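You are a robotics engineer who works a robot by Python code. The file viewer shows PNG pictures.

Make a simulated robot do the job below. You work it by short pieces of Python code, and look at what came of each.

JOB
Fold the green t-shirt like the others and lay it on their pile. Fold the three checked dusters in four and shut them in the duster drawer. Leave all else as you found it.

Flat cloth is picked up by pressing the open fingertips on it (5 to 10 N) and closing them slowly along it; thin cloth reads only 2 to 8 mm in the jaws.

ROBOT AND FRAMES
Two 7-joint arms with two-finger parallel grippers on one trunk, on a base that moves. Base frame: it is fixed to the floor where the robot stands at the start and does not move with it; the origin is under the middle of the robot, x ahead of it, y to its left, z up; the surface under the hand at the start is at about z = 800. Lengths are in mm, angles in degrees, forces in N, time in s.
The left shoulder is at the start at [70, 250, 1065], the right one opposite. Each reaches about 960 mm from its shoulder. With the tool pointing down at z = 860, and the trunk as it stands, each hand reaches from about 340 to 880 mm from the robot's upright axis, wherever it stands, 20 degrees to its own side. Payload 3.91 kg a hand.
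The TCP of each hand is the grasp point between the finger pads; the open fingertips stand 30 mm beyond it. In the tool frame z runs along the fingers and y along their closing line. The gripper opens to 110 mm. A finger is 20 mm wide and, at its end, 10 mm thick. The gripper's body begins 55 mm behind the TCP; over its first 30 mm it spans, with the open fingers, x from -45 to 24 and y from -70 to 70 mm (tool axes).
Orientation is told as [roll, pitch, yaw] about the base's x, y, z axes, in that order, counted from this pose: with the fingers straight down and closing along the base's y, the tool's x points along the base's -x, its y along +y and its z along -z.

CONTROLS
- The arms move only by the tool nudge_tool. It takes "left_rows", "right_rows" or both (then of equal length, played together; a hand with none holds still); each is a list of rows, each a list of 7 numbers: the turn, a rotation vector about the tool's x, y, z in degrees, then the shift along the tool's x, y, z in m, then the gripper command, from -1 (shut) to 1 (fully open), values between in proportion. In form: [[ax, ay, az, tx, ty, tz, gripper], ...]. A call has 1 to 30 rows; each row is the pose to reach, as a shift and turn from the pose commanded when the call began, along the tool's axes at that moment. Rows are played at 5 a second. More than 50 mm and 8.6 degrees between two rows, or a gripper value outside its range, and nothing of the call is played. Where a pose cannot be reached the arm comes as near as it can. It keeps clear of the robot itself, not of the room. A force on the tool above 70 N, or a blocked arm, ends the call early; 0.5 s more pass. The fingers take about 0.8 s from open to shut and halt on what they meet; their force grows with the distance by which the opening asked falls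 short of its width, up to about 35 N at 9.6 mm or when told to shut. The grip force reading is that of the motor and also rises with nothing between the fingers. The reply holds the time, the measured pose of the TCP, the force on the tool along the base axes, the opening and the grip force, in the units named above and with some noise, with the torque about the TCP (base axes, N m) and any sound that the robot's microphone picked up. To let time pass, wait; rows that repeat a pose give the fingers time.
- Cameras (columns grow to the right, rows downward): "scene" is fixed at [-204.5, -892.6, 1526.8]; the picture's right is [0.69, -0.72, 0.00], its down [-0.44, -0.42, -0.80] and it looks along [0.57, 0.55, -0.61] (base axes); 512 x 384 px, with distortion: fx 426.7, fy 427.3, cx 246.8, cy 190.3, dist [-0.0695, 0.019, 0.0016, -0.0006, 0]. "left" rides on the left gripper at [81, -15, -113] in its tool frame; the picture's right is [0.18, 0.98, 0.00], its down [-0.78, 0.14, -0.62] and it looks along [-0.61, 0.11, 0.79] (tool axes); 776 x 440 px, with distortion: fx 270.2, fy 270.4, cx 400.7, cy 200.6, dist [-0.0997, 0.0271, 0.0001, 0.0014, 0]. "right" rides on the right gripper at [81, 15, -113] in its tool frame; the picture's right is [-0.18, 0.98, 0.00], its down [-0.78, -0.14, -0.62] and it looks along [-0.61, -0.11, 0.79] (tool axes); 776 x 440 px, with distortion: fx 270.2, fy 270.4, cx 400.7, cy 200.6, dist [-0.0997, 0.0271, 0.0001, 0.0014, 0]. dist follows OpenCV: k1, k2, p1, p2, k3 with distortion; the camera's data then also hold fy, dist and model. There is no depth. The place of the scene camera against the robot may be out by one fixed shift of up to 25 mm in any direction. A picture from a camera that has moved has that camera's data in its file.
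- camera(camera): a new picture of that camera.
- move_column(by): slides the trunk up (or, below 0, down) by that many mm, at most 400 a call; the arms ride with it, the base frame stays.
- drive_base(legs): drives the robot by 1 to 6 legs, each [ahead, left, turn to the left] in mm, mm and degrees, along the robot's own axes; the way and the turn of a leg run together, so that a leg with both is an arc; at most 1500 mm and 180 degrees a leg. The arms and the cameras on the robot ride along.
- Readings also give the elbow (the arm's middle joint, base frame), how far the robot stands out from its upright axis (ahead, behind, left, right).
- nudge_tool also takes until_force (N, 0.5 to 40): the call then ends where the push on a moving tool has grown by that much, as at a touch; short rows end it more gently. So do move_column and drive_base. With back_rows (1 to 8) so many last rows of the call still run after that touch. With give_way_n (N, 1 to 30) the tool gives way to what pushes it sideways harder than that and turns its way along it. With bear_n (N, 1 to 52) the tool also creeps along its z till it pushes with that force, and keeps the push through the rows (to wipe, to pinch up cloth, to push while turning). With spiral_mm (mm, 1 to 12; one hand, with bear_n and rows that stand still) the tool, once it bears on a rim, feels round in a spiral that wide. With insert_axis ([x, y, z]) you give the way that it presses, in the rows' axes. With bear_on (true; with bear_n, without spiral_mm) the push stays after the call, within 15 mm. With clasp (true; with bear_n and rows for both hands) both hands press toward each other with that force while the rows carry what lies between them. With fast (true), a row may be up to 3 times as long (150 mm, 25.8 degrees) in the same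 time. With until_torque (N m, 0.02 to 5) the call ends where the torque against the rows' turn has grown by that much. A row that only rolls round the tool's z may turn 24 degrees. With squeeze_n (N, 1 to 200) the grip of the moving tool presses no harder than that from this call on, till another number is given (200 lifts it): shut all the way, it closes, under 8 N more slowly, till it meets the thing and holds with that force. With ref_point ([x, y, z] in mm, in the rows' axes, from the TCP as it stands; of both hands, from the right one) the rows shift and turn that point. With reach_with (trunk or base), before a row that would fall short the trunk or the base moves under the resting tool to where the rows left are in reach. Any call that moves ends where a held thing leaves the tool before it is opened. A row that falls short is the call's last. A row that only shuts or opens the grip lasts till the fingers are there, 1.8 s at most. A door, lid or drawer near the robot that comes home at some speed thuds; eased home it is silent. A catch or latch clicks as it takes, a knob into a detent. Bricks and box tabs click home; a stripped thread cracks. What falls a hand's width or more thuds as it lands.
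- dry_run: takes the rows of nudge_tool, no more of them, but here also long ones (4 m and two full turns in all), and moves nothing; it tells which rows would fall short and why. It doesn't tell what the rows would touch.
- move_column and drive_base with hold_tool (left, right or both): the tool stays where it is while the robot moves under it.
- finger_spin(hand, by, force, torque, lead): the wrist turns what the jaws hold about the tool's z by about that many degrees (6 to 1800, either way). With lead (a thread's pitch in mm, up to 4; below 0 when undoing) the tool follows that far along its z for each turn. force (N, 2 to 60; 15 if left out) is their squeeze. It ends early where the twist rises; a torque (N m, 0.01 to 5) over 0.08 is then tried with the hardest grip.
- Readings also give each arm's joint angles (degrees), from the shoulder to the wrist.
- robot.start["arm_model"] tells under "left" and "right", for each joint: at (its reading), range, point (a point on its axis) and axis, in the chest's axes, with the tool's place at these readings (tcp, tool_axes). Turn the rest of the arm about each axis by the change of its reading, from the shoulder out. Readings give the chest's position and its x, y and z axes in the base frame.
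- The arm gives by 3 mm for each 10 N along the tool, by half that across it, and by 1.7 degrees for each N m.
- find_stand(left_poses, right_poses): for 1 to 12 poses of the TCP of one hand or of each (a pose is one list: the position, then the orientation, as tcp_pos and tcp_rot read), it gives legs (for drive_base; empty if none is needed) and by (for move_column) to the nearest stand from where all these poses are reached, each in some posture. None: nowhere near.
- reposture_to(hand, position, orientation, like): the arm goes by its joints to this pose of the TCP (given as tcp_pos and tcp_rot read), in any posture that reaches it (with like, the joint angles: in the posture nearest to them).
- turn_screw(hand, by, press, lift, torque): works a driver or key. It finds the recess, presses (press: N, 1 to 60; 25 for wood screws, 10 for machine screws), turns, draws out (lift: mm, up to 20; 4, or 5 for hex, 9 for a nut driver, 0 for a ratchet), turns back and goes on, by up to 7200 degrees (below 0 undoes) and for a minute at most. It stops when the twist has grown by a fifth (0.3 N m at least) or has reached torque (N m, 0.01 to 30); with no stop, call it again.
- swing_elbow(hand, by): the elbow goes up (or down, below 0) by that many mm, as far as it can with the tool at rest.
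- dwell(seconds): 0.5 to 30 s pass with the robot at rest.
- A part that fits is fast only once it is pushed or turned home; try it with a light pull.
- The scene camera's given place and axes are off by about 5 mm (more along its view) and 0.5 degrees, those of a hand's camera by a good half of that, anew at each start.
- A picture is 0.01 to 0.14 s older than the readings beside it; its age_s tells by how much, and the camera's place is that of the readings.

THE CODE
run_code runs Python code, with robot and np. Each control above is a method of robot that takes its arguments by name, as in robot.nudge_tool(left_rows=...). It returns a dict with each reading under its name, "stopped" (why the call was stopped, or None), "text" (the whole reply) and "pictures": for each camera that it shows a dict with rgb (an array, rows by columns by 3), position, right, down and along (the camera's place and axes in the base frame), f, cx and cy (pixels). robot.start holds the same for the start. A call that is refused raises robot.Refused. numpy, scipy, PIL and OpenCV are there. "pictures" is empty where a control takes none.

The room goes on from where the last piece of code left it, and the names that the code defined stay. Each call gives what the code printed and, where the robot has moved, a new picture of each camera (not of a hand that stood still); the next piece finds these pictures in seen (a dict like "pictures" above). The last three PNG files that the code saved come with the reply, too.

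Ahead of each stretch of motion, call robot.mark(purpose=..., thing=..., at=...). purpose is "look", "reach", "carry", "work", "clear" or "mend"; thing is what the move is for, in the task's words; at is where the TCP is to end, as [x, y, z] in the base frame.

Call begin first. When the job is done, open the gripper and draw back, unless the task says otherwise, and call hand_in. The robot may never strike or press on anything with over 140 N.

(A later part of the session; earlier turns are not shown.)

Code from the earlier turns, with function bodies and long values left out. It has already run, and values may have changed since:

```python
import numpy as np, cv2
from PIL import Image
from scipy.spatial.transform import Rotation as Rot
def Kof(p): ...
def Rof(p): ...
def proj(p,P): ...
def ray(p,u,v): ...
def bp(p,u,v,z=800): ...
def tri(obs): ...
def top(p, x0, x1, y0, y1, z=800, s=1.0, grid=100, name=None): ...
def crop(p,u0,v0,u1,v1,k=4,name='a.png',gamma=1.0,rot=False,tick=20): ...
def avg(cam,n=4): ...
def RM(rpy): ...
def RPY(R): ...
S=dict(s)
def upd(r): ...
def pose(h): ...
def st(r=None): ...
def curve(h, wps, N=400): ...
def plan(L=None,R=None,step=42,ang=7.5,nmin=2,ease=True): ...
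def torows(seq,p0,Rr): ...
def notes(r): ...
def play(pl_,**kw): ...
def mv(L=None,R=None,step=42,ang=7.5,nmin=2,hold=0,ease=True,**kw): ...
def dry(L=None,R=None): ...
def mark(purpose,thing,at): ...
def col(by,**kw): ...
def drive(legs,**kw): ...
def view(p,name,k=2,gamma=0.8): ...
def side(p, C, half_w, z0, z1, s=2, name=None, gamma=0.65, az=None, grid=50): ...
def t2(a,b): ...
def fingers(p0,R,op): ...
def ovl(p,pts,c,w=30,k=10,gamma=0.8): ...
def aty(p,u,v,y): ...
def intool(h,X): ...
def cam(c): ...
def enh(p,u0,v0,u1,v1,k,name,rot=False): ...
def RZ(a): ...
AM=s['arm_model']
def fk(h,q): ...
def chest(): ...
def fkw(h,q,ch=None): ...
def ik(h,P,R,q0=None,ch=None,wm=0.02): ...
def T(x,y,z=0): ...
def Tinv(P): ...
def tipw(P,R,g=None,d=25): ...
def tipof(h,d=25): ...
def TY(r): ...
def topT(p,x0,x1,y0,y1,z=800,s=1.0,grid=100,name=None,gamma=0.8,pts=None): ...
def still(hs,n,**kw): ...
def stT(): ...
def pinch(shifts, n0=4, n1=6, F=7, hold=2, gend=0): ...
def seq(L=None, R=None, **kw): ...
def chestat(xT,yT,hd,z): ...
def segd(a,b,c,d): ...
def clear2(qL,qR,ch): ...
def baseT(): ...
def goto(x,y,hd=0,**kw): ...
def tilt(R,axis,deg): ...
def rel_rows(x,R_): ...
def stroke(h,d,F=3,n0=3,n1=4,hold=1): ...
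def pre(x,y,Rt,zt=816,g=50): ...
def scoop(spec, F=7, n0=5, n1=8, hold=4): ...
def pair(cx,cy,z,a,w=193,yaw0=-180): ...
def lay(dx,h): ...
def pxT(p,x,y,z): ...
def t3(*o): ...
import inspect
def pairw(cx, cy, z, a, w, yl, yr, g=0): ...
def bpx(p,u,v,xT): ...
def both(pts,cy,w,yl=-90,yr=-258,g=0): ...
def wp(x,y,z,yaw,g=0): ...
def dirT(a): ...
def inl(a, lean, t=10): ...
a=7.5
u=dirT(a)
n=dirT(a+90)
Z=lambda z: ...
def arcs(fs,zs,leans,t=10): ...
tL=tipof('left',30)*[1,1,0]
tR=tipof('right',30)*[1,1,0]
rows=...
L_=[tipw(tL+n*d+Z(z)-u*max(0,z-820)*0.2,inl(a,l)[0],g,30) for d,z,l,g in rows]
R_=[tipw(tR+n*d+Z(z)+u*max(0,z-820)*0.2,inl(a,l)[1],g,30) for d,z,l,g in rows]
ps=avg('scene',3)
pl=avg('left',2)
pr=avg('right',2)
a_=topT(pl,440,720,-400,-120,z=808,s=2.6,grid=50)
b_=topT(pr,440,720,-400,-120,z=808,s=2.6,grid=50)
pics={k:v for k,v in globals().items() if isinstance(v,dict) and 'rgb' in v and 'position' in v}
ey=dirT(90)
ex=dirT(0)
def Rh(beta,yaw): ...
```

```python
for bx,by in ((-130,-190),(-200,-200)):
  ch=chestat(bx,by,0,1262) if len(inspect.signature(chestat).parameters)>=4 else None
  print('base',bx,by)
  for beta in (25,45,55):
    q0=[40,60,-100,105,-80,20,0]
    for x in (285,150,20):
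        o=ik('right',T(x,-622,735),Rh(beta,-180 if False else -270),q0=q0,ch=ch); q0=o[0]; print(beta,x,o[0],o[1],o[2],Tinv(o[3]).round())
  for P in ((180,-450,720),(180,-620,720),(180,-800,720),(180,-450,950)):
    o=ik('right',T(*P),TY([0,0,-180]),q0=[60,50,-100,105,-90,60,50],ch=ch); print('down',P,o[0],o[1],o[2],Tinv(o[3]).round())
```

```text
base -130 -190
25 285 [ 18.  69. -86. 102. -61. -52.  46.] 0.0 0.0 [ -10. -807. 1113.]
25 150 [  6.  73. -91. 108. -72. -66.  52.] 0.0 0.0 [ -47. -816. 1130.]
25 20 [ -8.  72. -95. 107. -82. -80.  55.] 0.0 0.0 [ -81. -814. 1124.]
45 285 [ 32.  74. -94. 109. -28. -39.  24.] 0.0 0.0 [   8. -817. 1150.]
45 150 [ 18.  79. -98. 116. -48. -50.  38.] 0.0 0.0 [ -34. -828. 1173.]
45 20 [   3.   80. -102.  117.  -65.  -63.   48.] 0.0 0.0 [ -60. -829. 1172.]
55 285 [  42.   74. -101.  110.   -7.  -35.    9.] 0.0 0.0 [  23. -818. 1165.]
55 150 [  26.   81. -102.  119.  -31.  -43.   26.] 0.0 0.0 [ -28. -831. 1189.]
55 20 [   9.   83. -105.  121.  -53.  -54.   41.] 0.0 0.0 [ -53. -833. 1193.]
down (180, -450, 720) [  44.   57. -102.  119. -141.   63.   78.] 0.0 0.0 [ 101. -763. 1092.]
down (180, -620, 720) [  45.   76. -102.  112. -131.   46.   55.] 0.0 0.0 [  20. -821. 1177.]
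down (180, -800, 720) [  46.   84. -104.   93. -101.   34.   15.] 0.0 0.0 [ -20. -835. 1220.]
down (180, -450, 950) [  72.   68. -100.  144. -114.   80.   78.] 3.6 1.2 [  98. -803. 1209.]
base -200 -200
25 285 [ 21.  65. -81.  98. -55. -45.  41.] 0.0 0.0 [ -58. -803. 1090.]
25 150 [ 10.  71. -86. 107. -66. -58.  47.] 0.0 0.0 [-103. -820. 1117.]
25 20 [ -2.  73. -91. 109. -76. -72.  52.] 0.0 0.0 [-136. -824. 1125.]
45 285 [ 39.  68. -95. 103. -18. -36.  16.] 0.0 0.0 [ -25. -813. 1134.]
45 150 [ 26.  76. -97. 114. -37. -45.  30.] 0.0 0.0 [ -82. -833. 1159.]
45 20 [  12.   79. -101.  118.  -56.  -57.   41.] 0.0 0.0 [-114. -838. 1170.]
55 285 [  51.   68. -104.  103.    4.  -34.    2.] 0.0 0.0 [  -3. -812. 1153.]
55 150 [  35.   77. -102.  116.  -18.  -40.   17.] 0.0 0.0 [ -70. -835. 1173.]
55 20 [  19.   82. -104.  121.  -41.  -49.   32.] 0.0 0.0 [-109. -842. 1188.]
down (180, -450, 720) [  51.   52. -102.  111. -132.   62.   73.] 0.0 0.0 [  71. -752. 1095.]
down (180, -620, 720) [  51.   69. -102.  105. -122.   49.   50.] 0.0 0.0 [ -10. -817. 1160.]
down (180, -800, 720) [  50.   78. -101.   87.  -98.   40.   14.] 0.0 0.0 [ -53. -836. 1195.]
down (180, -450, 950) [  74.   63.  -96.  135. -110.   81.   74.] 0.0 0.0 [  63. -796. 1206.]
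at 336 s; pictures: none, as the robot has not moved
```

```python
for bx,by in ((19,-169),(-130,-190),(-230,-230)):
  ch=chestat(bx,by,0,1262)
  print('base',bx,by)
  for beta in (55,65,75):
    q0=[45,60,-90,105,-130,50,-30]
    for x in (290,200,110,20):
        o=ik('right',T(x,-622,745),Rh(beta,-90),q0=q0,ch=ch); q0=o[0]; print(beta,x,o[0],o[1],o[2],Tinv(o[3]).round())
```

```text
base 19 -169
55 290 [ -51.   30.   16.  119. -149.   37.  -87.] 0.0 0.0 [-165. -623. 1031.]
55 200 [ -55.    6.   32.  121. -130.   44. -125.] 0.0 0.0 [-225. -466. 1018.]
55 110 [ -57.   -9.   43.  119. -115.   50. -151.] 0.0 0.0 [-238. -372. 1035.]
55 20 [ -61.  -16.   51.  114. -102.   54. -169.] 0.0 0.0 [-245. -326. 1060.]
65 290 [ -51.   43.   10.  120. -151.   45.  -71.] 0.0 0.0 [-123. -693. 1063.]
65 200 [ -54.   12.   29.  123. -140.   53. -111.] 0.0 0.0 [-217. -508. 1021.]
65 110 [ -56.   -7.   43.  123. -129.   58. -138.] 0.0 0.0 [-232. -383. 1025.]
65 20 [ -60.  -15.   51.  119. -117.   58. -156.] 0.0 0.0 [-243. -332. 1056.]
75 290 [  20.   85.  -85.  120. -163.   36.  -14.] 0.0 0.0 [ 108. -815. 1215.]
75 200 [ -61.   37.   17.  124. -147.   51.  -79.] 0.0 0.0 [-178. -664. 1094.]
75 110 [ -57.   -1.   38.  125. -140.   64. -125.] 0.0 0.0 [-237. -426. 1030.]
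75 20 [ -59.  -13.   49.  122. -131.   65. -146.] 0.0 0.0 [-240. -341. 1047.]
base -130 -190
55 290 [ -23.   53.  -12.  111. -160.   41.  -53.] 0.0 0.0 [-138. -756. 1032.]
55 200 [ -41.   30.   11.  118. -153.   44.  -84.] 0.0 0.0 [-269. -640.  987.]
55 110 [ -49.   11.   25.  122. -142.   45. -111.] 0.0 0.0 [-344. -521.  992.]
55 20 [ -55.   -4.   36.  122. -127.   47. -136.] 0.0 0.0 [-377. -421. 1019.]
65 290 [  23.   74.  -73.  110. -156.   39.  -24.] 0.0 0.0 [  -4. -818. 1148.]
65 200 [ -35.   65.  -14.  118. -160.   43.  -40.] 0.0 0.0 [-145. -799. 1108.]
65 110 [ -53.   32.   14.  123. -152.   48.  -81.] 0.0 0.0 [-317. -654. 1043.]
65 20 [ -55.    2.   32.  125. -140.   54. -121.] 0.0 0.0 [-378. -461. 1020.]
75 290 [  41.   73.  -89.  108. -138.   43.  -34.] 0.0 0.0 [  28. -816. 1162.]
75 200 [  27.   80.  -84.  117. -152.   41.  -23.] 0.0 0.0 [ -19. -829. 1185.]
75 110 [ -43.   79.  -22.  124. -164.   41.  -23.] 0.1 0.1 [-105. -830. 1187.]
75 20 [ -62.   24.   20.  127. -149.   55.  -91.] 0.0 0.0 [-371. -606. 1072.]
base -230 -230
55 290 [  19.   61.  -58.  102. -161.   42.  -29.] 0.0 0.0 [ -82. -821. 1070.]
55 200 [ -20.   47.  -14.  112. -163.   47.  -54.] 0.0 0.0 [-236. -768.  997.]
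55 110 [ -37.   22.   10.  120. -158.   50.  -87.] 0.0 0.0 [-366. -630.  954.]
55 20 [ -46.    4.   23.  124. -148.   48. -112.] 0.0 0.0 [-436. -512.  974.]
65 290 [  42.   63.  -84.  100. -146.   43.  -29.] 0.0 0.0 [ -25. -827. 1118.]
65 200 [  24.   70.  -72.  111. -157.   45.  -23.] 0.0 0.0 [ -91. -848. 1122.]
65 110 [ -25.   64.  -25.  120. -164.   48.  -35.] 0.0 0.0 [-221. -834. 1089.]
65 20 [ -50.   29.    9.  126. -159.   52.  -77.] 0.0 0.0 [-411. -678. 1022.]
75 290 [  50.   61.  -90.   97. -129.   48.  -39.] 0.0 0.0 [  -0. -820. 1129.]
75 200 [  42.   69.  -90.  109. -141.   48.  -29.] 0.0 0.0 [ -51. -845. 1145.]
75 110 [  28.   76.  -84.  119. -154.   47.  -20.] 0.0 0.0 [-102. -862. 1160.]
75 20 [ -31.   73.  -31.  126. -164.   49.  -25.] 0.1 0.1 [-210. -860. 1149.]
at 336 s; pictures: none, as the robot has not moved
```

```python
for beta in (20,45,60):
    print('beta',beta)
    W=[(T(520,-520,990),TY([0,0,-140]),40),(T(300,-622,940),Rh(80,-95),36),(T(235,-622,810),Rh(beta,-90),30),(T(285,-622,745),Rh(beta,-90),30),(T(150,-622,745),Rh(beta,-90),0),(T(20,-622,745),Rh(beta,-90),0)]
    dry(None,W)
```

```text
beta 20
right hand would fall short: row 10, 11, 12, 13, 14, 15, 16 (row 10: joint 3, 5 at its end (1 is at the shoulder); short by 35.0 mm and 15.0 degrees; another posture of the arm reaches the last pose; with reach_with the robot looks for a place from which the rows are in reach)
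beta 45
right hand would fall short: row 9, 10, 11, 12, 13, 14 (row 9: joint 3, 5 at its end (1 is at the shoulder); short by 49.0 mm and 11.0 degrees; another posture of the arm reaches the last pose; with reach_with the robot looks for a place from which the rows are in reach)
beta 60
right hand would fall short: row 9, 10, 11, 12, 13, 14 (row 9: joint 3, 5 at its end (1 is at the shoulder); short by 37.0 mm and 5.0 degrees; another posture of the arm reaches the last pose; with reach_with the robot looks for a place from which the rows are in reach)
at 336 s; pictures: scene
```

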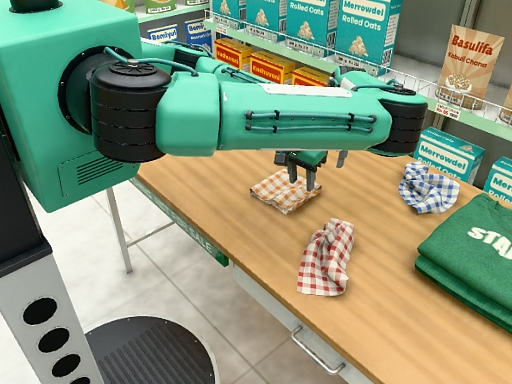

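```python
Pmid=T(430,-560,1020); Rmid=TY([0,0,-180])
qa=ik('right',Pmid,Rmid)[0]; print(qa)
for Pend,beta in ((T(170,-622,860),35),(T(190,-622,900),45)):
    qb=ik('right',Pend,Rh(beta,-270),q0=[20,80,-102,125,-50,-63,48]); print(qb)
    qb=qb[0]
    for f in np.linspace(0,1,7):
        p,R,pts=fkw('right',qa+(qb-qa)*f,None); print(round(f,2),Tinv(p).round(),Tinv(R[:,2]).round(2),Tinv(pts[3]).round())
# whole way from where it is now
qa=np.array(S['right_joint angles']); print('direct')
for f in np.linspace(0,1,9):
    p,R,pts=fkw('right',qa+(qb-qa)*f,None); print(round(f,2),Tinv(p).round(),Tinv(R[:,2]).round(2),Tinv(pts[3]).round())
```

```text
[ 84.  82. -93. 129. -96.  84.  47.]
(array([   3.,   95., -107.,  130.,  -78.,  -72.,   53.]), 0.0, 0.0, array([  16., -824., 1275.]))
0.0 [ 428. -556. 1020.] [-0.01 -0.   -1.  ] [ 166. -812. 1253.]
0.17 [ 399. -504.  943.] [ 0.01  0.34 -0.94] [ 148. -815. 1240.]
0.33 [ 365. -470.  894.] [ 0.12  0.57 -0.81] [ 128. -817. 1235.]
0.5 [ 331. -466.  864.] [ 0.32  0.66 -0.68] [ 109. -818. 1238.]
0.67 [ 291. -495.  845.] [ 0.55  0.56 -0.61] [  95. -819. 1247.]
0.83 [ 238. -551.  840.] [ 0.73  0.32 -0.6 ] [  86. -820. 1261.]
1.0 [ 168. -623.  862.] [ 0.81 -0.01 -0.58] [  85. -819. 1278.]
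(array([   8.,  106., -104.,  139.,  -68.,  -56.,   49.]), 0.0, 0.0, array([   6., -812., 1354.]))
0.0 [ 428. -556. 1020.] [-0.01 -0.   -1.  ] [ 166. -812. 1253.]
0.17 [ 386. -509.  954.] [-0.02  0.32 -0.95] [ 136. -817. 1245.]
0.33 [ 346. -478.  916.] [ 0.07  0.56 -0.82] [ 107. -819. 1250.]
0.5 [ 314. -473.  897.] [ 0.25  0.65 -0.71] [  83. -819. 1266.]
0.67 [ 282. -498.  885.] [ 0.47  0.57 -0.67] [  68. -818. 1290.]
0.83 [ 243. -551.  882.] [ 0.64  0.34 -0.69] [  65. -814. 1321.]
1.0 [ 190. -622.  898.] [ 0.71 -0.   -0.71] [  74. -809. 1352.]
direct
0.0 [ 659. -343.  932.] [-0.17 -0.02 -0.99] [ 442. -602. 1201.]
0.12 [ 602. -362.  845.] [-0.16  0.22 -0.96] [ 395. -658. 1157.]
0.25 [ 533. -381.  787.] [-0.11  0.44 -0.89] [ 336. -708. 1131.]
0.38 [ 461. -405.  755.] [ 0.    0.58 -0.81] [ 270. -750. 1125.]
0.5 [ 393. -435.  748.] [ 0.17  0.65 -0.74] [ 206. -783. 1139.]
0.62 [ 331. -473.  761.] [ 0.35  0.61 -0.71] [ 149. -805. 1174.]
0.75 [ 277. -520.  791.] [ 0.52  0.48 -0.7 ] [ 105. -817. 1224.]
0.88 [ 229. -571.  837.] [ 0.65  0.27 -0.72] [  79. -819. 1286.]
1.0 [ 190. -622.  898.] [ 0.71 -0.   -0.71] [  74. -809. 1352.]
at 336 s; pictures: none, as the robot has not moved
```

```python
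mark('reach','duster drawer',T(290,-622,735))
r=mv([(T(490,-240,990),TY([0,0,0]),40),(T(470,-60,1000),TY([0,0,-10]),40)],[(T(600,-440,1010),TY([0,0,-176]),36),(T(470,-550,1075),TY([0,0,-180]),34)]); stT()
prR1=cam('right')
def rpyof(R):
    e=Rot.from_matrix(R@RM([0,0,0]).T).as_euler('xyz',degrees=True); assert np.allclose(RM(list(e)),R,atol=1e-6); return [float(x) for x in e]
Pend=T(170,-622,860); Rend=Rh(35,-270)
try:
    r=upd(robot.reposture_to(hand='right',position=[float(x) for x in Pend],orientation=rpyof(Rend),like=[3,95,-107,130,-78,-72,53])); notes(r); print(r['stopped'])
except robot.Refused as e: print('refused',e)
stT()
prH=avg('right',2); Image.fromarray(prR1['rgb']).save('a.png'); Image.fromarray(prH['rgb']).save('b.png')
```

```text
> left joints allow a turn about the tool's z of: [240.0, -100.0]
  > right joints allow a turn about the tool's z of: [120.0, -210.0]
  off right 4.3
L T [472.1 -59.3 999.5] [-0.1, 0.0, -14.9] F [-0.6, -0.4, -0.6] op 39.8 0.0 q [69, 37, -78, 122, 75, -98, 72]
R T [ 473.5 -547.6 1075.6] [-0.2, -0.3, 175.5] F [0.8, 0.2, 0.2] op 34.6 0.0 q [92, 77, -92, 124, -89, 90, 46]
None
L T [471.9 -59.7 999.8] [-0.1, 0.0, -14.8] F [-0.5, 1.1, -0.1] op 39.8 0.1 q [68, 36, -78, 122, 74, -98, 72]
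R T [ 170.4 -621.5  859.5] [-54.8, 0.1, 85.4] F [0.2, 0.2, 0.0] op 34.6 0.1 q [7, 95, -111, 130, -79, -72, 52]
at 342 s; pictures: scene, right, left, a.png, b.png
```

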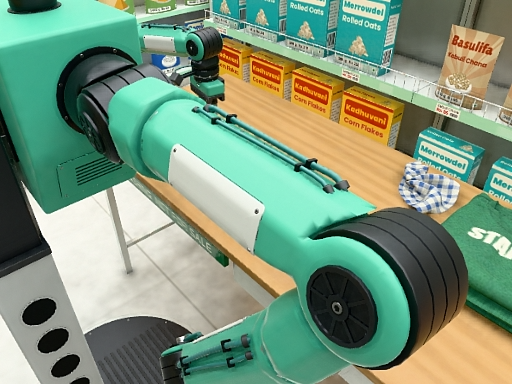

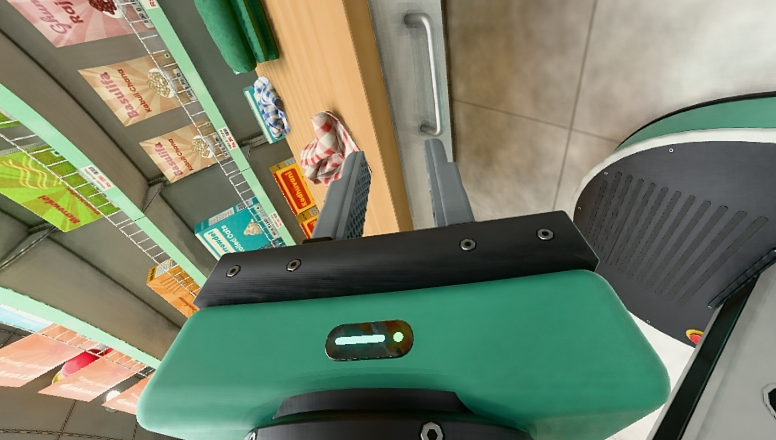

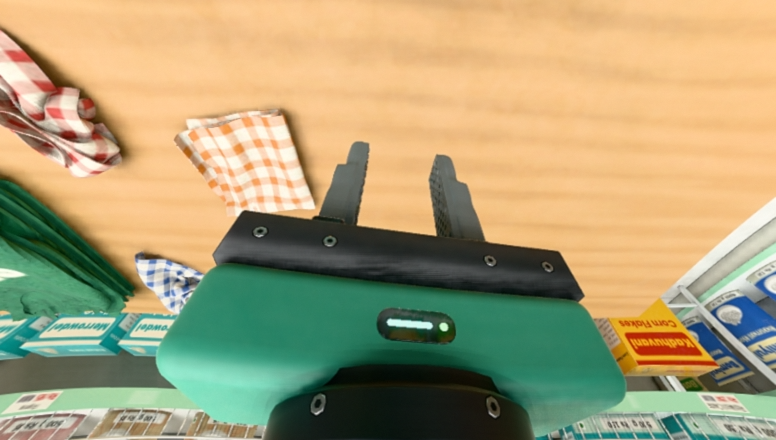

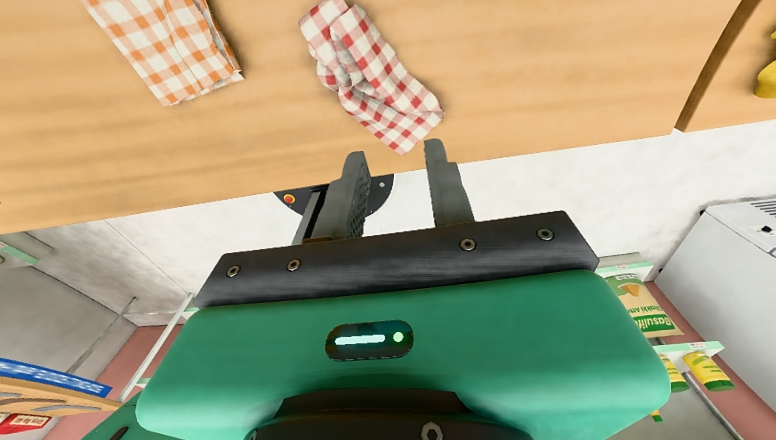

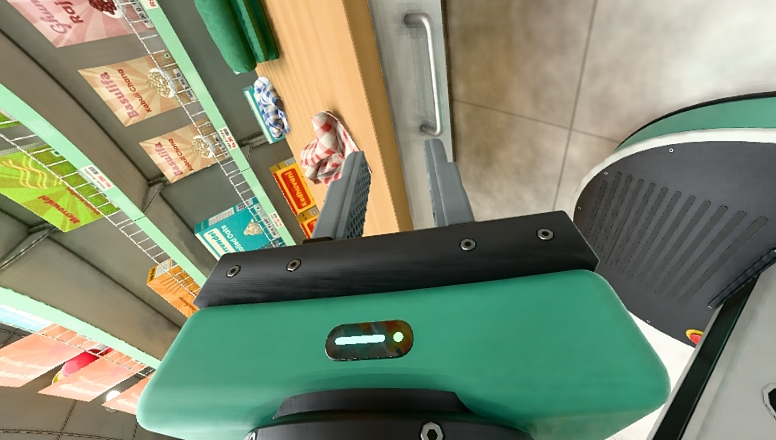

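```python
crop(prH,360,0,480,160,k=6,name='a.png')
t3((prH,408,19),(ps,342.5,364)); t3((prH,423,128),(ps,300,327))
t3((prH,427,22),(ps,333,372)); t3((prH,438,128),(ps,292,336))
print(Tinv(prH['position']))
for z in (720,730,740): print(z,[Tinv(bp(prH,u_,v_,z)).round() for u_,v_ in ((408,19),(423,128),(431,45),(437,105))])
for x in (320,330): print(x,[bpx(prH,u_,v_,x).round() for u_,v_ in ((442,20),(450,120))])
```

```text
[ 323. -685.  731.] [0.6, 0.6]
[ 323. -567.  731.] [0.8, 0.8]
[ 297. -681.  728.] [0.4, 0.4]
[ 294. -572.  731.] [2.3, 2.3]
[  69.42 -702.45  914.1 ]
720 [array([ 338., -684.,  720.]), array([ 338., -560.,  720.]), array([ 305., -659.,  720.]), array([ 305., -596.,  720.])]
730 [array([ 324., -685.,  730.]), array([ 324., -567.,  730.]), array([ 293., -661.,  730.]), array([ 293., -602.,  730.])]
740 [array([ 310., -686.,  740.]), array([ 311., -574.,  740.]), array([ 281., -663.,  740.]), array([ 281., -607.,  740.])]
320 [array([ 320., -677.,  689.]), array([ 320., -564.,  689.])]
330 [array([ 330., -676.,  680.]), array([ 330., -558.,  680.])]
at 342 s; pictures: a.png
```

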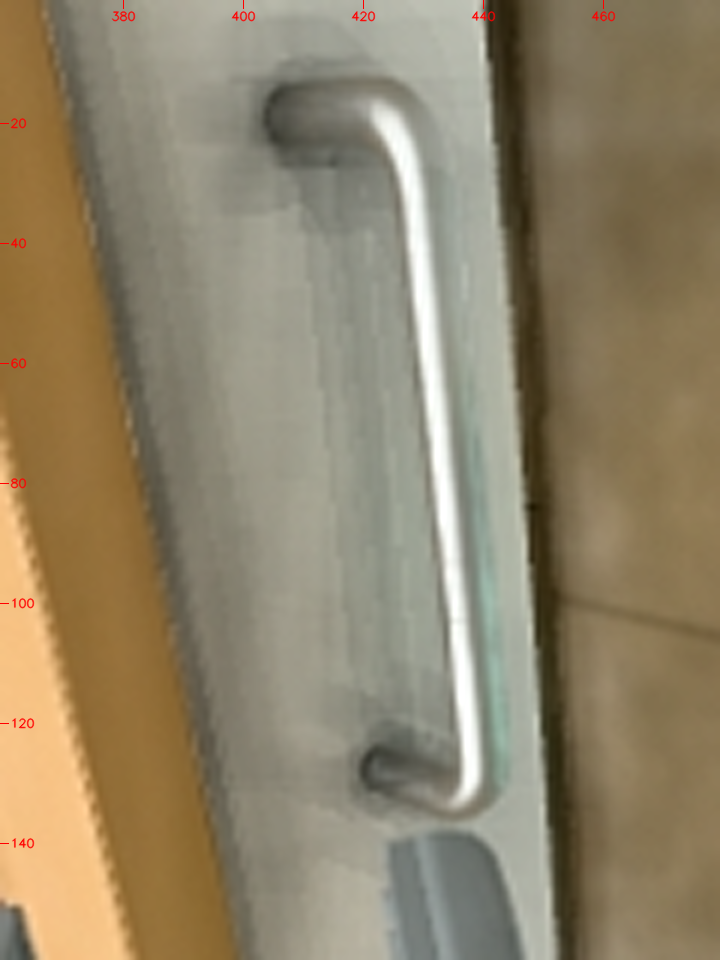

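```python
Rg=Rh(30,-270); bar=T(293,-626,730); tipH=bar+Rg[:,2]*14
W=[tipw(tipH-Rg[:,2]*75+Z(8),Rg,30,30),tipw(tipH-Rg[:,2]*30,Rg,29,30)]
dry(None,W+[tipw(tipH,Rg,29,30),tipw(tipH-ex*260,Rg,29,30)])
r=mv(None,W+[tipw(tipH,Rg,28,30)],step=32); stT()
p1=cam('right'); crop(p1,300,60,500,230,k=5,name='a.png')
```

```text
every row is in reach
  > right joints allow a turn about the tool's z of: [120.0, -220.0]
L T [471.7 -59.5 999.8] [-0.1, 0.0, -14.8] F [-0.1, 0.8, -0.2] op 39.8 0.0 q [68, 36, -78, 122, 75, -98, 72]
R T [ 278.9 -626.6  739.8] [-60.0, -0.1, 85.3] F [-1.0, -0.2, 0.4] op 28.2 0.0 q [10, 78, -98, 110, -70, -64, 54]
at 344 s; pictures: scene, right, a.png
```

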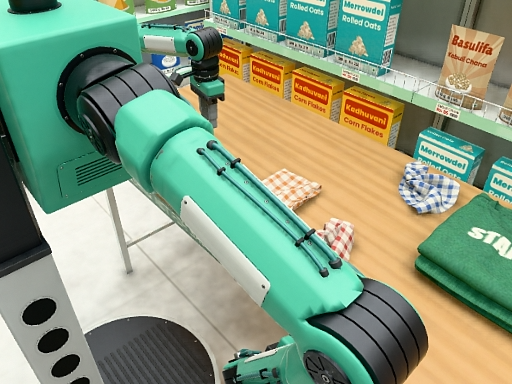

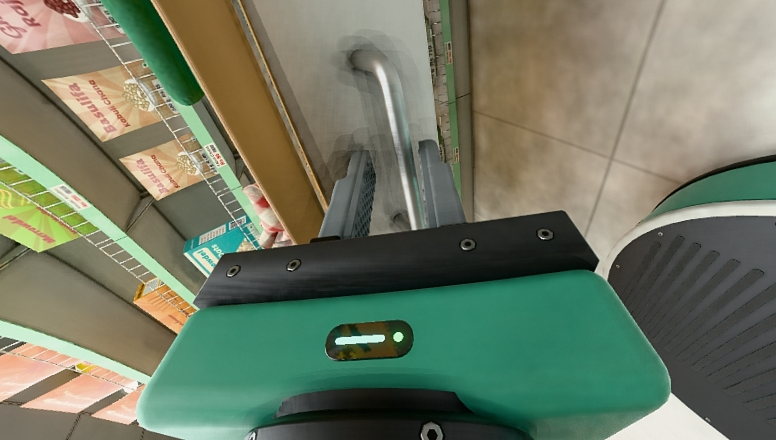

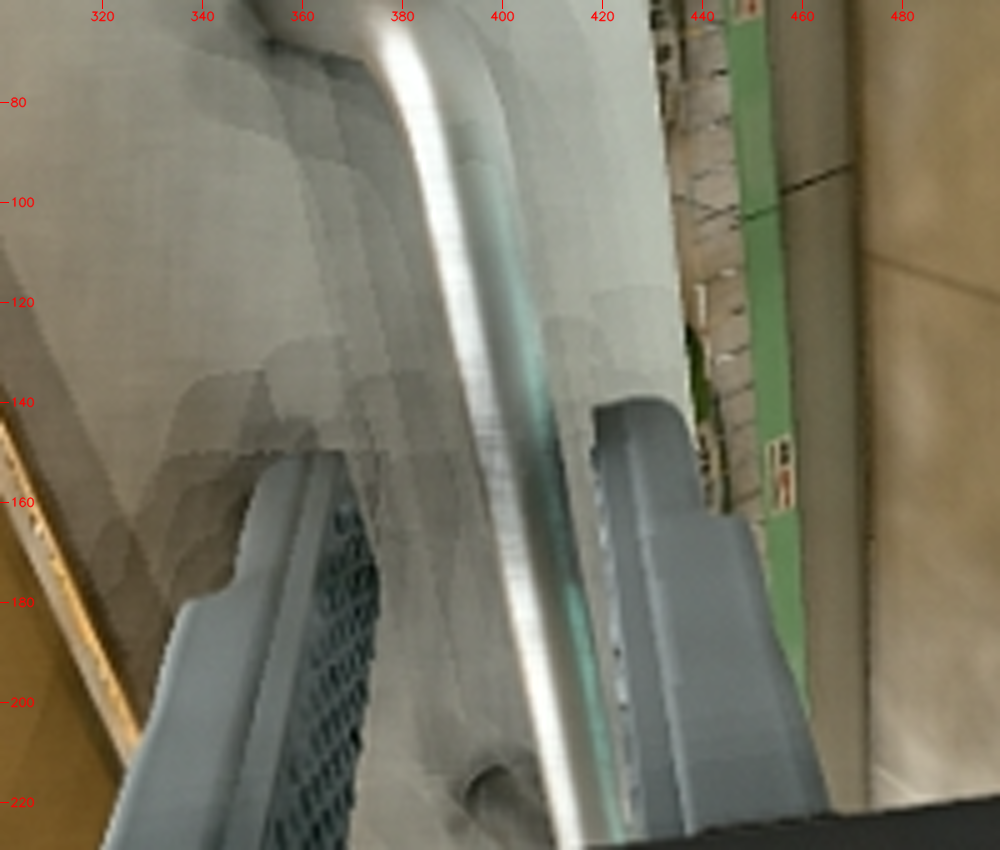

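```python
up=np.cross(Rg[:,2],ey); up*=np.sign(up[2]); print(Tinv(up))
p0=pose('right')[0]; pg=p0-up*4+Rg[:,2]*2
r=seq(None,[(p0-up*2+Rg[:,2],Rg,20),(pg,Rg,10),(pg,Rg,0),(pg,Rg,0),(pg,Rg,0)]); stT()
mark('work','duster drawer',pg-ex*230)
ds=[3,10,22,40,62,86,110,134,154,168,175]
r=seq(None,[(pg-ex*d,Rg,0) for d in ds],give_way_n=8); stT(); print(r['text'][-400:])
p1=cam('right')
```

```text
[ 0.5  -0.    0.87]
  > right joints allow a turn about the tool's z of: [120.0, -220.0]
L T [471.7 -59.7 999.8] [-0.1, 0.0, -14.8] F [-0.2, -0.3, 0.2] op 39.8 0.0 q [68, 36, -78, 122, 75, -98, 72]
R T [ 276.5 -626.1  733.1] [-60.1, 0.2, 84.9] F [-4.6, -1.8, 0.7] op 9.8 35.2 q [10, 77, -98, 109, -70, -65, 54]
  > right joints allow a turn about the tool's z of: [110.0, -230.0]
L T [471.9 -59.8 999.7] [-0.1, 0.0, -14.8] F [0.3, 0.2, -0.5] op 39.8 0.0 q [68, 36, -78, 122, 75, -98, 72]
R T [ 107.1 -628.1  735.5] [-60.5, 0.0, 85.5] F [3.2, -0.3, -0.2] op 9.8 35.5 q [-7, 73, -104, 104, -82, -85, 59]
0, 73.3, -104.5, 104.2, -82.3, -84.7, 59.3]
right_elbow: [3.8, -796.5, 1130.6]
right joints allow a turn about the tool's z of: [110.0, -230.0]
trunk travel left (down, up): [-699.0, 241.0]
robot x, y, heading: [4.8, -170.1, -4.7]
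stands out: [498.0, 290.0, 545.0, 704.0]
chest position: [8.7, -172.1, 1263.0]
chest axes: [[0.9965, -0.0832, -0.0023], [0.0832, 0.9965, 0.0014], [0.0021, -0.0016, 1.0]]
at 348 s; pictures: scene, right
```

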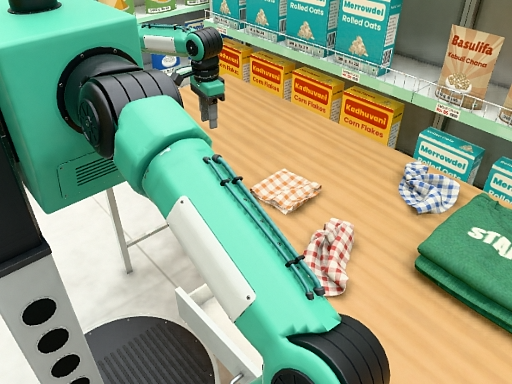

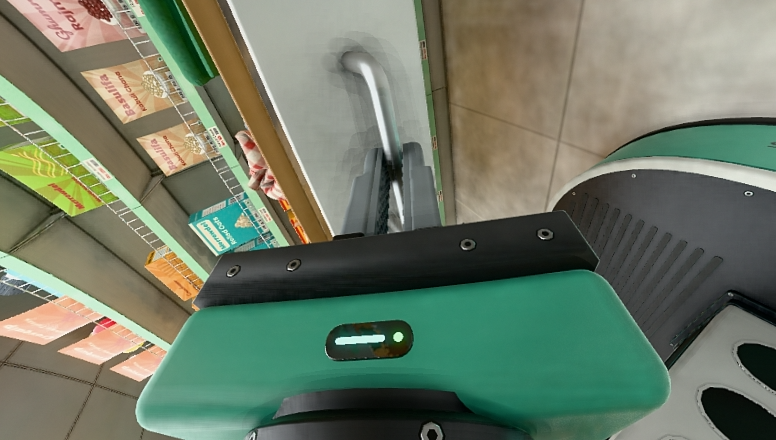

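```python
p0,Rc=pose('right')
r=seq(None,[(p0-ex*d,Rg,0) for d in (15,35,55,75,95,110)],until_force=12); stT()
print('out by',round(276.5-Tinv(pose('right')[0])[0]))
```

```text
> right joints allow a turn about the tool's z of: [110.0, -230.0]
  > stopped in row 6 (right hand): the force on the tool changed by as much as was asked; the commanded pose now lies on the row's line, as far along as the tool got
STOPPED stopped in row 6 (right hand): the force on the tool changed by as much as was asked; the commanded pose now lies on the row's line, as far along as the tool got
  off right 7.1
L T [472.1 -59.8 999.5] [-0.1, 0.0, -14.8] F [-0.1, -0.1, 0.2] op 39.8 0.1 q [68, 36, -78, 122, 74, -98, 72]
R T [   3.8 -626.9  733.2] [-60.4, 0.1, 85.2] F [4.2, -2.6, 0.3] op 9.8 35.5 q [-17, 67, -107, 96, -86, -96, 62]
out by 273
at 353 s; pictures: scene, right
```

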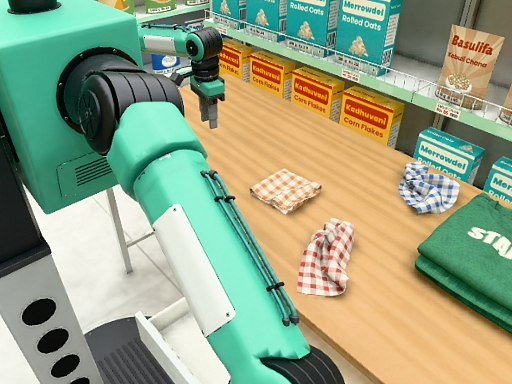

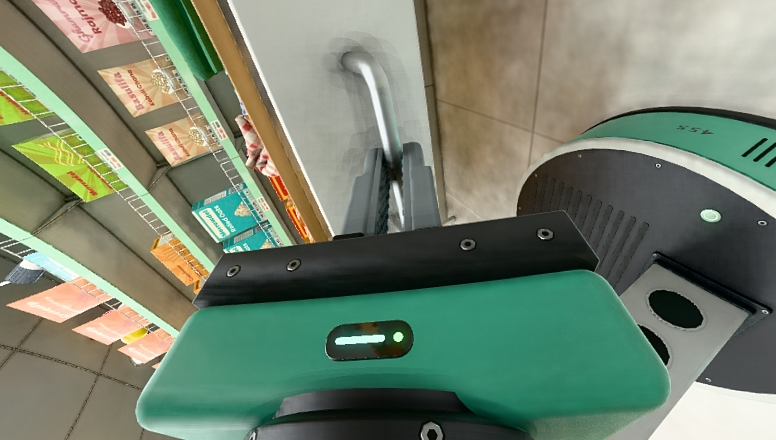

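```python
mark('clear','duster drawer',T(150,-740,950))
p0,Rc=pose('right'); zt=Rg[:,2]
W=[(p0-zt*28,Rg,32),(p0-zt*40+Z(45),Rh(38,-270),36),(T(30,-690,880),Rh(62,-265),46),(T(150,-760,955),TY([0,0,110]),52)]
dry(None,W)
r=seq(None,[(p0,Rg,18),(p0,Rg,30)])
r=mv(None,W); stT()
prI=avg('right',2); ps=avg('scene',2)
Image.fromarray(cv2.resize(prI['rgb'],None,fx=2,fy=2,interpolation=cv2.INTER_CUBIC)).save('a.png')
topT(prI,0,400,-980,-280,z=695,s=1.8,grid=50,name='b.png')
```

```text
every row is in reach
  > right joints allow a turn about the tool's z of: [110.0, -230.0]
  > right joints allow a turn about the tool's z of: [80.0, -320.0]
L T [ 470.8  -59.6 1000.6] [-0.1, -0.1, -14.8] F [-0.2, 0.6, 0.5] op 39.8 0.0 q [68, 36, -78, 122, 75, -98, 72]
R T [ 151.9 -760.1  956.3] [0.3, 0.2, 105.2] F [-0.8, 0.0, 0.2] op 51.9 0.0 q [-24, 136, -72, 130, -98, -10, 91]
at 357 s; pictures: scene, right, a.png, b.png
```

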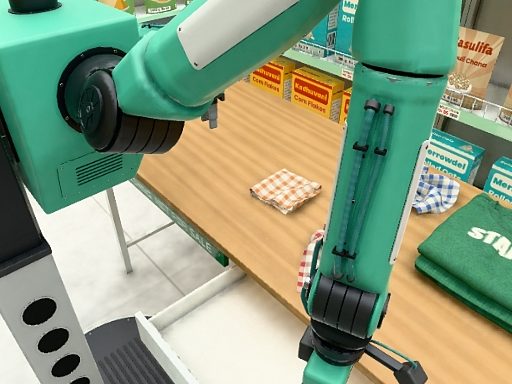

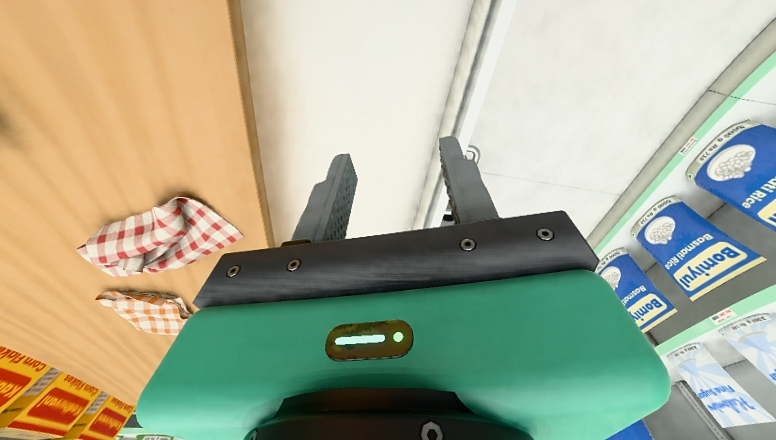

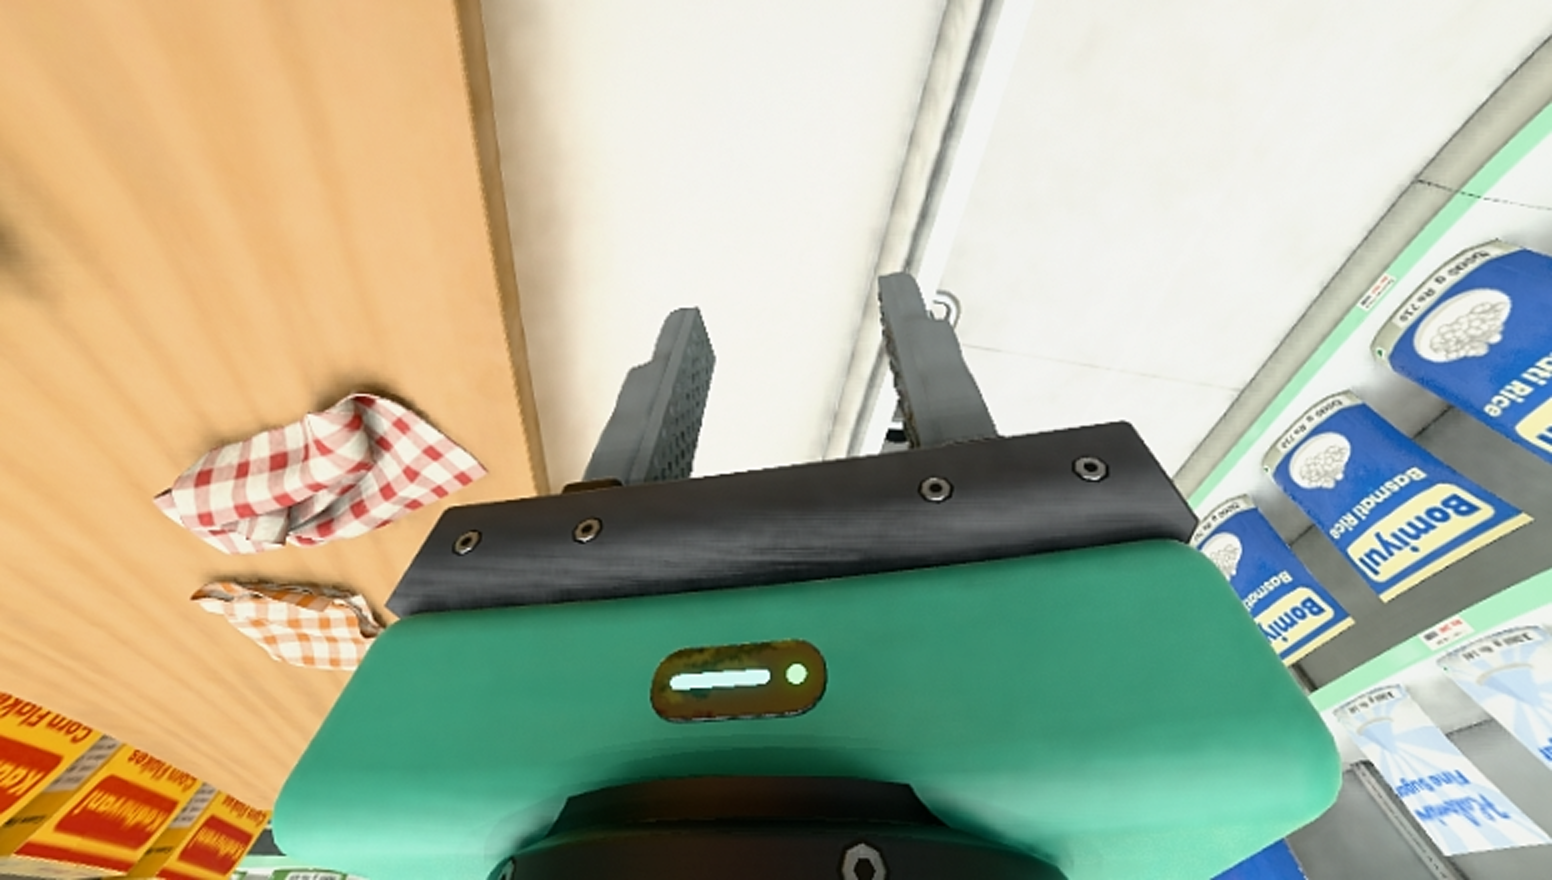

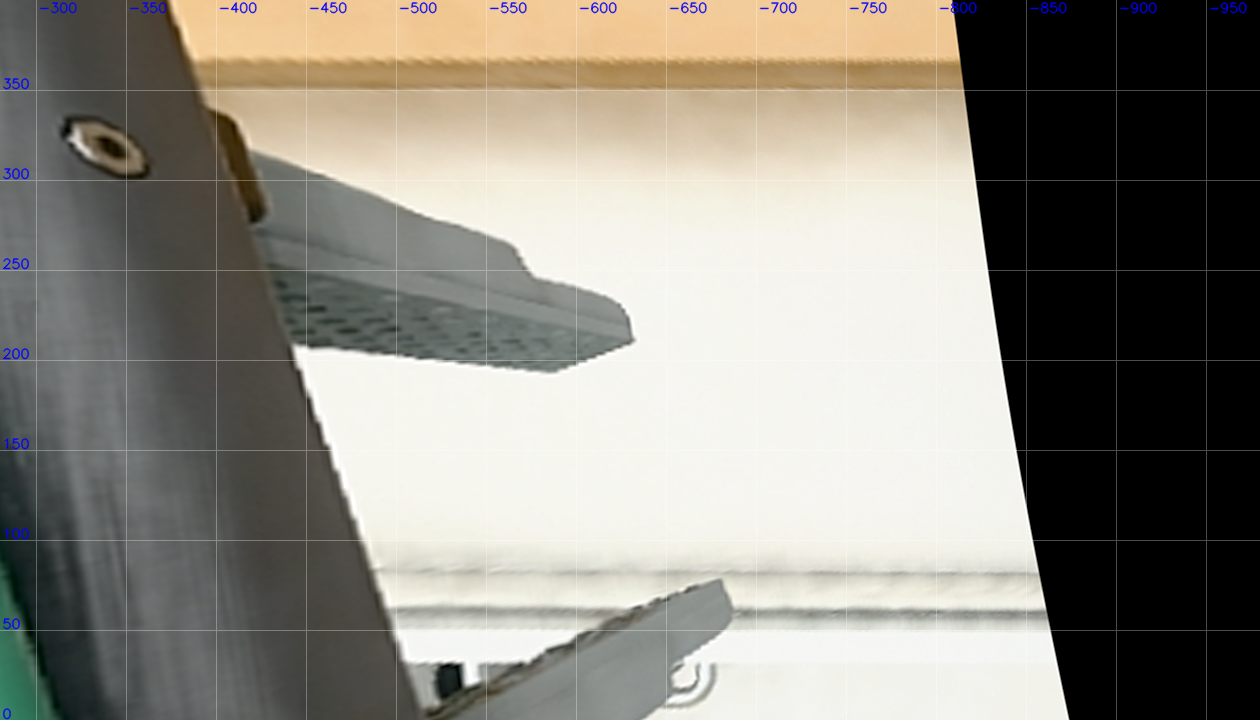

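```python
print(AM['right']['range'])
for yaw in (135,-45):
    q0=[70,50,-90,105,80,-80,-60 if yaw==135 else 120]
    for P in ((510,-330,850),(450,-450,1060),(330,-620,1050),(265,-700,920),(125,-840,735),(265,-545,920),(125,-685,735),(265,-390,920),(125,-530,735)):
        o=ik('right',T(*P),TY([0,0,yaw]),q0=q0); q0=o[0]; print(yaw,P,o[0],o[1],o[2],Tinv(o[3]).round())
qa=np.array(S['right_joint angles']); qb=ik('right',T(490,-350,960),TY([0,0,135]),q0=[70,50,-90,105,80,-80,-60])[0]
for f in np.linspace(0,1,9):
    p,R,pts=fkw('right',qa+(qb-qa)*f,None); print(round(f,2),Tinv(p).round(),Tinv(R[:,2]).round(2),Tinv(pts[3]).round())
dry(None,[(T(330,-560,1000),TY([0,0,122]),52),(T(490,-350,930),TY([0,0,135]),52),(T(510,-330,845),TY([0,0,135]),52)])
```

```text
[[-66.0, 170.0], [-23.0, 147.0], [-147.0, 147.0], [2.0, 144.0], [-164.0, 164.0], [-115.0, 115.0], [-172.0, 172.0]]
135 (510, -330, 850) [ 67.  41. -96. 108.  66. -76. -64.] 0.0 0.0 [ 379. -663. 1135.]
135 (450, -450, 1060) [ 88.  66. -90. 130.  88. -89. -71.] 0.0 0.0 [ 272. -775. 1256.]
135 (330, -620, 1050) [  83.  104.  -89.  138.   87.  -85. -101.] 0.0 0.0 [  15. -813. 1272.]
135 (265, -700, 920) [  70.  112. -105.  129.   73.  -60. -114.] 0.0 0.0 [ -36. -797. 1303.]
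135 (125, -840, 735) [  39.   98. -118.   97.   88.  -11. -137.] 0.0 0.0 [  56. -817. 1288.]
135 (265, -545, 920) [  61.   95. -101.  144.   60.  -66.  -80.] 6.4 2.0 [  74. -819. 1266.]
135 (125, -685, 735) [  32.   94. -115.  118.   18.  -26.  -63.] 0.0 0.0 [  76. -819. 1267.]
135 (265, -390, 920) [  75.   56. -114.  144.   62.  -77.  -43.] 22.6 7.2 [ 315. -741. 1192.]
135 (125, -530, 735) [  31.   78. -117.  131.    6.  -51.  -43.] 0.0 0.0 [ 132. -806. 1172.]
-45 (510, -330, 850) [ 66.  41. -95. 108.  66. -77. 116.] 0.0 0.0 [ 378. -664. 1134.]
-45 (450, -450, 1060) [ 87.  66. -89. 130.  88. -89. 109.] 0.0 0.0 [ 272. -775. 1254.]
-45 (330, -620, 1050) [ 83. 104. -88. 138.  87. -85.  80.] 0.0 0.0 [  15. -813. 1273.]
-45 (265, -700, 920) [  70.  112. -105.  129.   73.  -59.   66.] 0.0 0.0 [ -36. -797. 1303.]
-45 (125, -840, 735) [  39.   98. -118.   97.   88.  -11.   43.] 0.0 0.0 [  56. -817. 1288.]
-45 (265, -545, 920) [  61.   95. -101.  144.   60.  -66.  100.] 6.4 2.0 [  74. -819. 1266.]
-45 (125, -685, 735) [  32.   94. -115.  118.   18.  -26.  117.] 0.0 0.0 [  76. -819. 1267.]
-45 (265, -390, 920) [  73.   57. -113.  144.   62.  -78.  137.] 22.6 7.2 [ 312. -742. 1188.]
-45 (125, -530, 735) [  29.   78. -115.  131.    6.  -51.  136.] 0.0 0.0 [ 129. -806. 1172.]
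0.0 [ 147. -758.  957.] [ 0.   -0.01 -1.  ] [ 203. -711. 1510.]
0.12 [ 212. -734.  921.] [ 0.35  0.06 -0.93] [ 134. -759. 1469.]
0.25 [ 281. -721.  898.] [ 0.6  -0.01 -0.8 ] [  89. -793. 1405.]
0.38 [ 345. -706.  876.] [ 0.69 -0.13 -0.71] [  75. -813. 1328.]
0.5 [ 402. -670.  855.] [ 0.66 -0.21 -0.72] [  95. -819. 1255.]
0.62 [ 452. -607.  845.] [ 0.56 -0.2  -0.8 ] [ 145. -809. 1196.]
0.75 [ 489. -521.  857.] [ 0.42 -0.11 -0.9 ] [ 216. -785. 1164.]
0.88 [ 503. -428.  898.] [ 0.22 -0.01 -0.97] [ 294. -747. 1164.]
1.0 [ 489. -347.  962.] [ 0.    0.01 -1.  ] [ 368. -697. 1197.]
right hand would fall short: row 8, 9, 10 (row 8: joint 1, 2 at its end (1 is at the shoulder); short by 8.0 mm and 0.0 degrees; another posture of the arm reaches the last pose; with reach_with the robot looks for a place from which the rows are in reach)
at 357 s; pictures: scene
```

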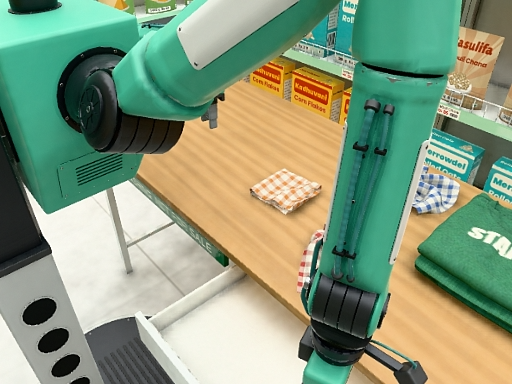

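```python
mark('reach','orange checked duster',T(515,-328,835))
r=goto(-110,-160)
Pend=T(495,-350,985); Rend=TY([0,0,135])
qb=ik('right',Pend,Rend,q0=[70,40,-90,100,80,-80,-60]); print(qb)
qa=np.array(S['right_joint angles'])
for f in np.linspace(0,1,9):
    p,R,pts=fkw('right',qa+(qb[0]-qa)*f,None); print(round(f,2),Tinv(p).round(),Tinv(R[:,2]).round(2),Tinv(pts[3]).round())
```

```text
base T [-109.1 -157.9   -0.1]
(array([ 82.,  39., -91.,  95.,  83., -84., -78.]), 0.0, 0.0, array([ 221., -667., 1216.]))
0.0 [  15. -748.  958.] [ 0.   -0.01 -1.  ] [  70. -702. 1511.]
0.12 [  90. -750.  918.] [ 0.38  0.02 -0.93] [  -2. -753. 1464.]
0.25 [ 167. -761.  889.] [ 0.62 -0.1  -0.78] [ -46. -789. 1392.]
0.38 [ 240. -763.  861.] [ 0.7  -0.26 -0.67] [ -54. -807. 1309.]
0.5 [ 312. -740.  834.] [ 0.64 -0.37 -0.67] [ -23. -808. 1231.]
0.62 [ 384. -678.  821.] [ 0.52 -0.37 -0.77] [  39. -791. 1176.]
0.75 [ 449. -583.  839.] [ 0.38 -0.26 -0.89] [ 120. -758. 1153.]
0.88 [ 492. -467.  897.] [ 0.21 -0.11 -0.97] [ 205. -709. 1168.]
1.0 [ 499. -350.  991.] [ 0.01  0.01 -1.  ] [ 276. -646. 1218.]
at 359 s; pictures: scene, right, left
```

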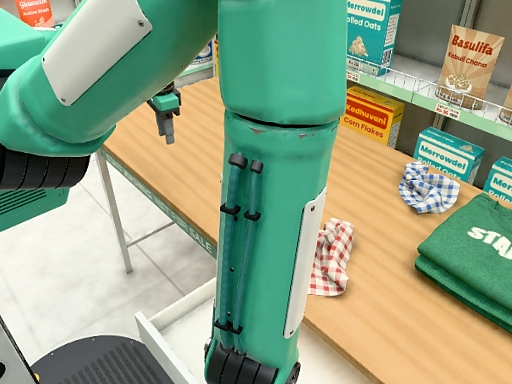

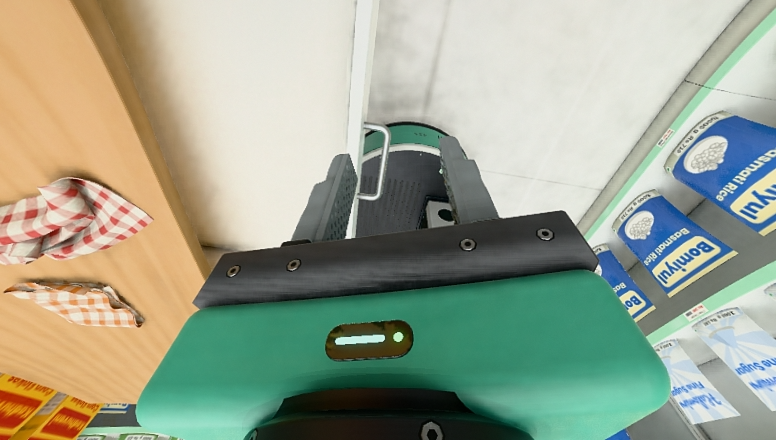

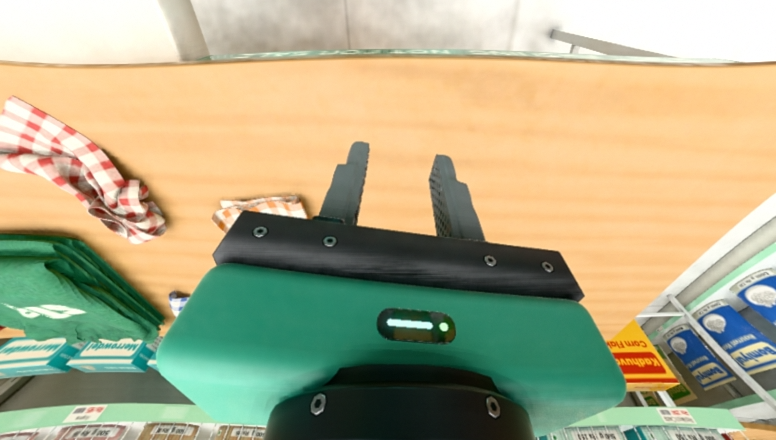

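```python
qa=np.array(S['right_joint angles'])
for Pend in (T(200,-640,1000),T(270,-560,1020)):
    qb=ik('right',Pend,TY([0,0,125]),q0=[70,80,-100,125,70,-70,-80]); print(qb)
    for f in np.linspace(0,1,9):
        p,R,pts=fkw('right',qa+(qb[0]-qa)*f,None); print(round(f,2),Tinv(p).round(),Tinv(R[:,2]).round(2),Tinv(pts[3]).round())
```

```text
(array([ 74., 104., -90., 133.,  82., -76., -95.]), 0.0, 0.0, array([-186., -789., 1285.]))
0.0 [  15. -748.  958.] [ 0.   -0.01 -1.  ] [  70. -702. 1511.]
0.12 [  84. -746.  960.] [ 0.33 -0.03 -0.94] [  10. -721. 1509.]
0.25 [ 140. -762.  976.] [ 0.56 -0.16 -0.81] [ -43. -737. 1493.]
0.38 [ 175. -787.  993.] [ 0.64 -0.34 -0.68] [ -87. -752. 1465.]
0.5 [ 189. -804.  999.] [ 0.58 -0.5  -0.64] [-119. -766. 1429.]
0.62 [ 192. -801.  992.] [ 0.44 -0.56 -0.7 ] [-138. -778. 1389.]
0.75 [ 194. -770.  981.] [ 0.28 -0.48 -0.83] [-143. -788. 1349.]
0.88 [ 199. -713.  980.] [ 0.14 -0.28 -0.95] [-136. -796. 1313.]
1.0 [ 203. -641. 1003.] [ 0. -0. -1.] [-119. -802. 1284.]
(array([ 80.,  87., -90., 132.,  83., -83., -80.]), 0.0, 0.0, array([ -69., -805., 1256.]))
0.0 [  15. -748.  958.] [ 0.   -0.01 -1.  ] [  70. -702. 1511.]
0.12 [  88. -737.  951.] [ 0.36  0.   -0.93] [   5. -730. 1498.]
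0.25 [ 153. -746.  959.] [ 0.61 -0.12 -0.79] [ -48. -753. 1468.]
0.38 [ 198. -761.  968.] [ 0.69 -0.29 -0.66] [ -85. -773. 1425.]
0.5 [ 226. -765.  968.] [ 0.63 -0.44 -0.64] [-102. -789. 1377.]
0.62 [ 246. -746.  960.] [ 0.5  -0.48 -0.72] [ -99. -800. 1330.]
0.75 [ 263. -700.  958.] [ 0.35 -0.38 -0.86] [ -79. -807. 1290.]
0.88 [ 272. -633.  975.] [ 0.19 -0.2  -0.96] [ -46. -810. 1265.]
1.0 [ 268. -561. 1018.] [-0.  0. -1.] [  -4. -808. 1256.]
at 359 s; pictures: none, as the robot has not moved
```

```python
r=upd(robot.reposture_to(hand='right',position=[float(x) for x in T(270,-560,1020)],orientation=rpyof(RM(TY([0,0,125]))),like=[80,87,-90,132,83,-83,-80])); notes(r); print(r['stopped'])
prR2=cam('right')
d=49; dv=dirT(d); wv=dirT(d-90)
Rd=tilt(TY([0,0,d+90]),wv,6)
r=mv(None,[(T(420,-430,985),TY([0,0,133]),52),tipw(T(518,-326,862),Rd,56,30)]); stT()
pr=avg('right',2); ps=avg('scene',2)
crop(pr,220,40,520,240,k=5,name='a.png')
topT(pr,440,720,-400,-120,z=805,s=3,grid=50,name='b.png')
Image.fromarray(prR2['rgb']).save('c.png')
```

```text
None
  > right joints allow a turn about the tool's z of: [310.0, -90.0]
L T [340.4 -51.1 999.9] [-0.1, 0.0, -15.0] F [0.5, 0.9, 0.0] op 39.8 0.0 q [68, 36, -78, 122, 74, -98, 73]
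R T [ 514.3 -327.8  893.1] [-6.1, 0.0, 134.3] F [0.5, -0.6, -0.5] op 55.6 0.0 q [71, 36, -89, 90, 74, -74, -84]
at 366 s; pictures: scene, right, a.png, b.png, c.png
```

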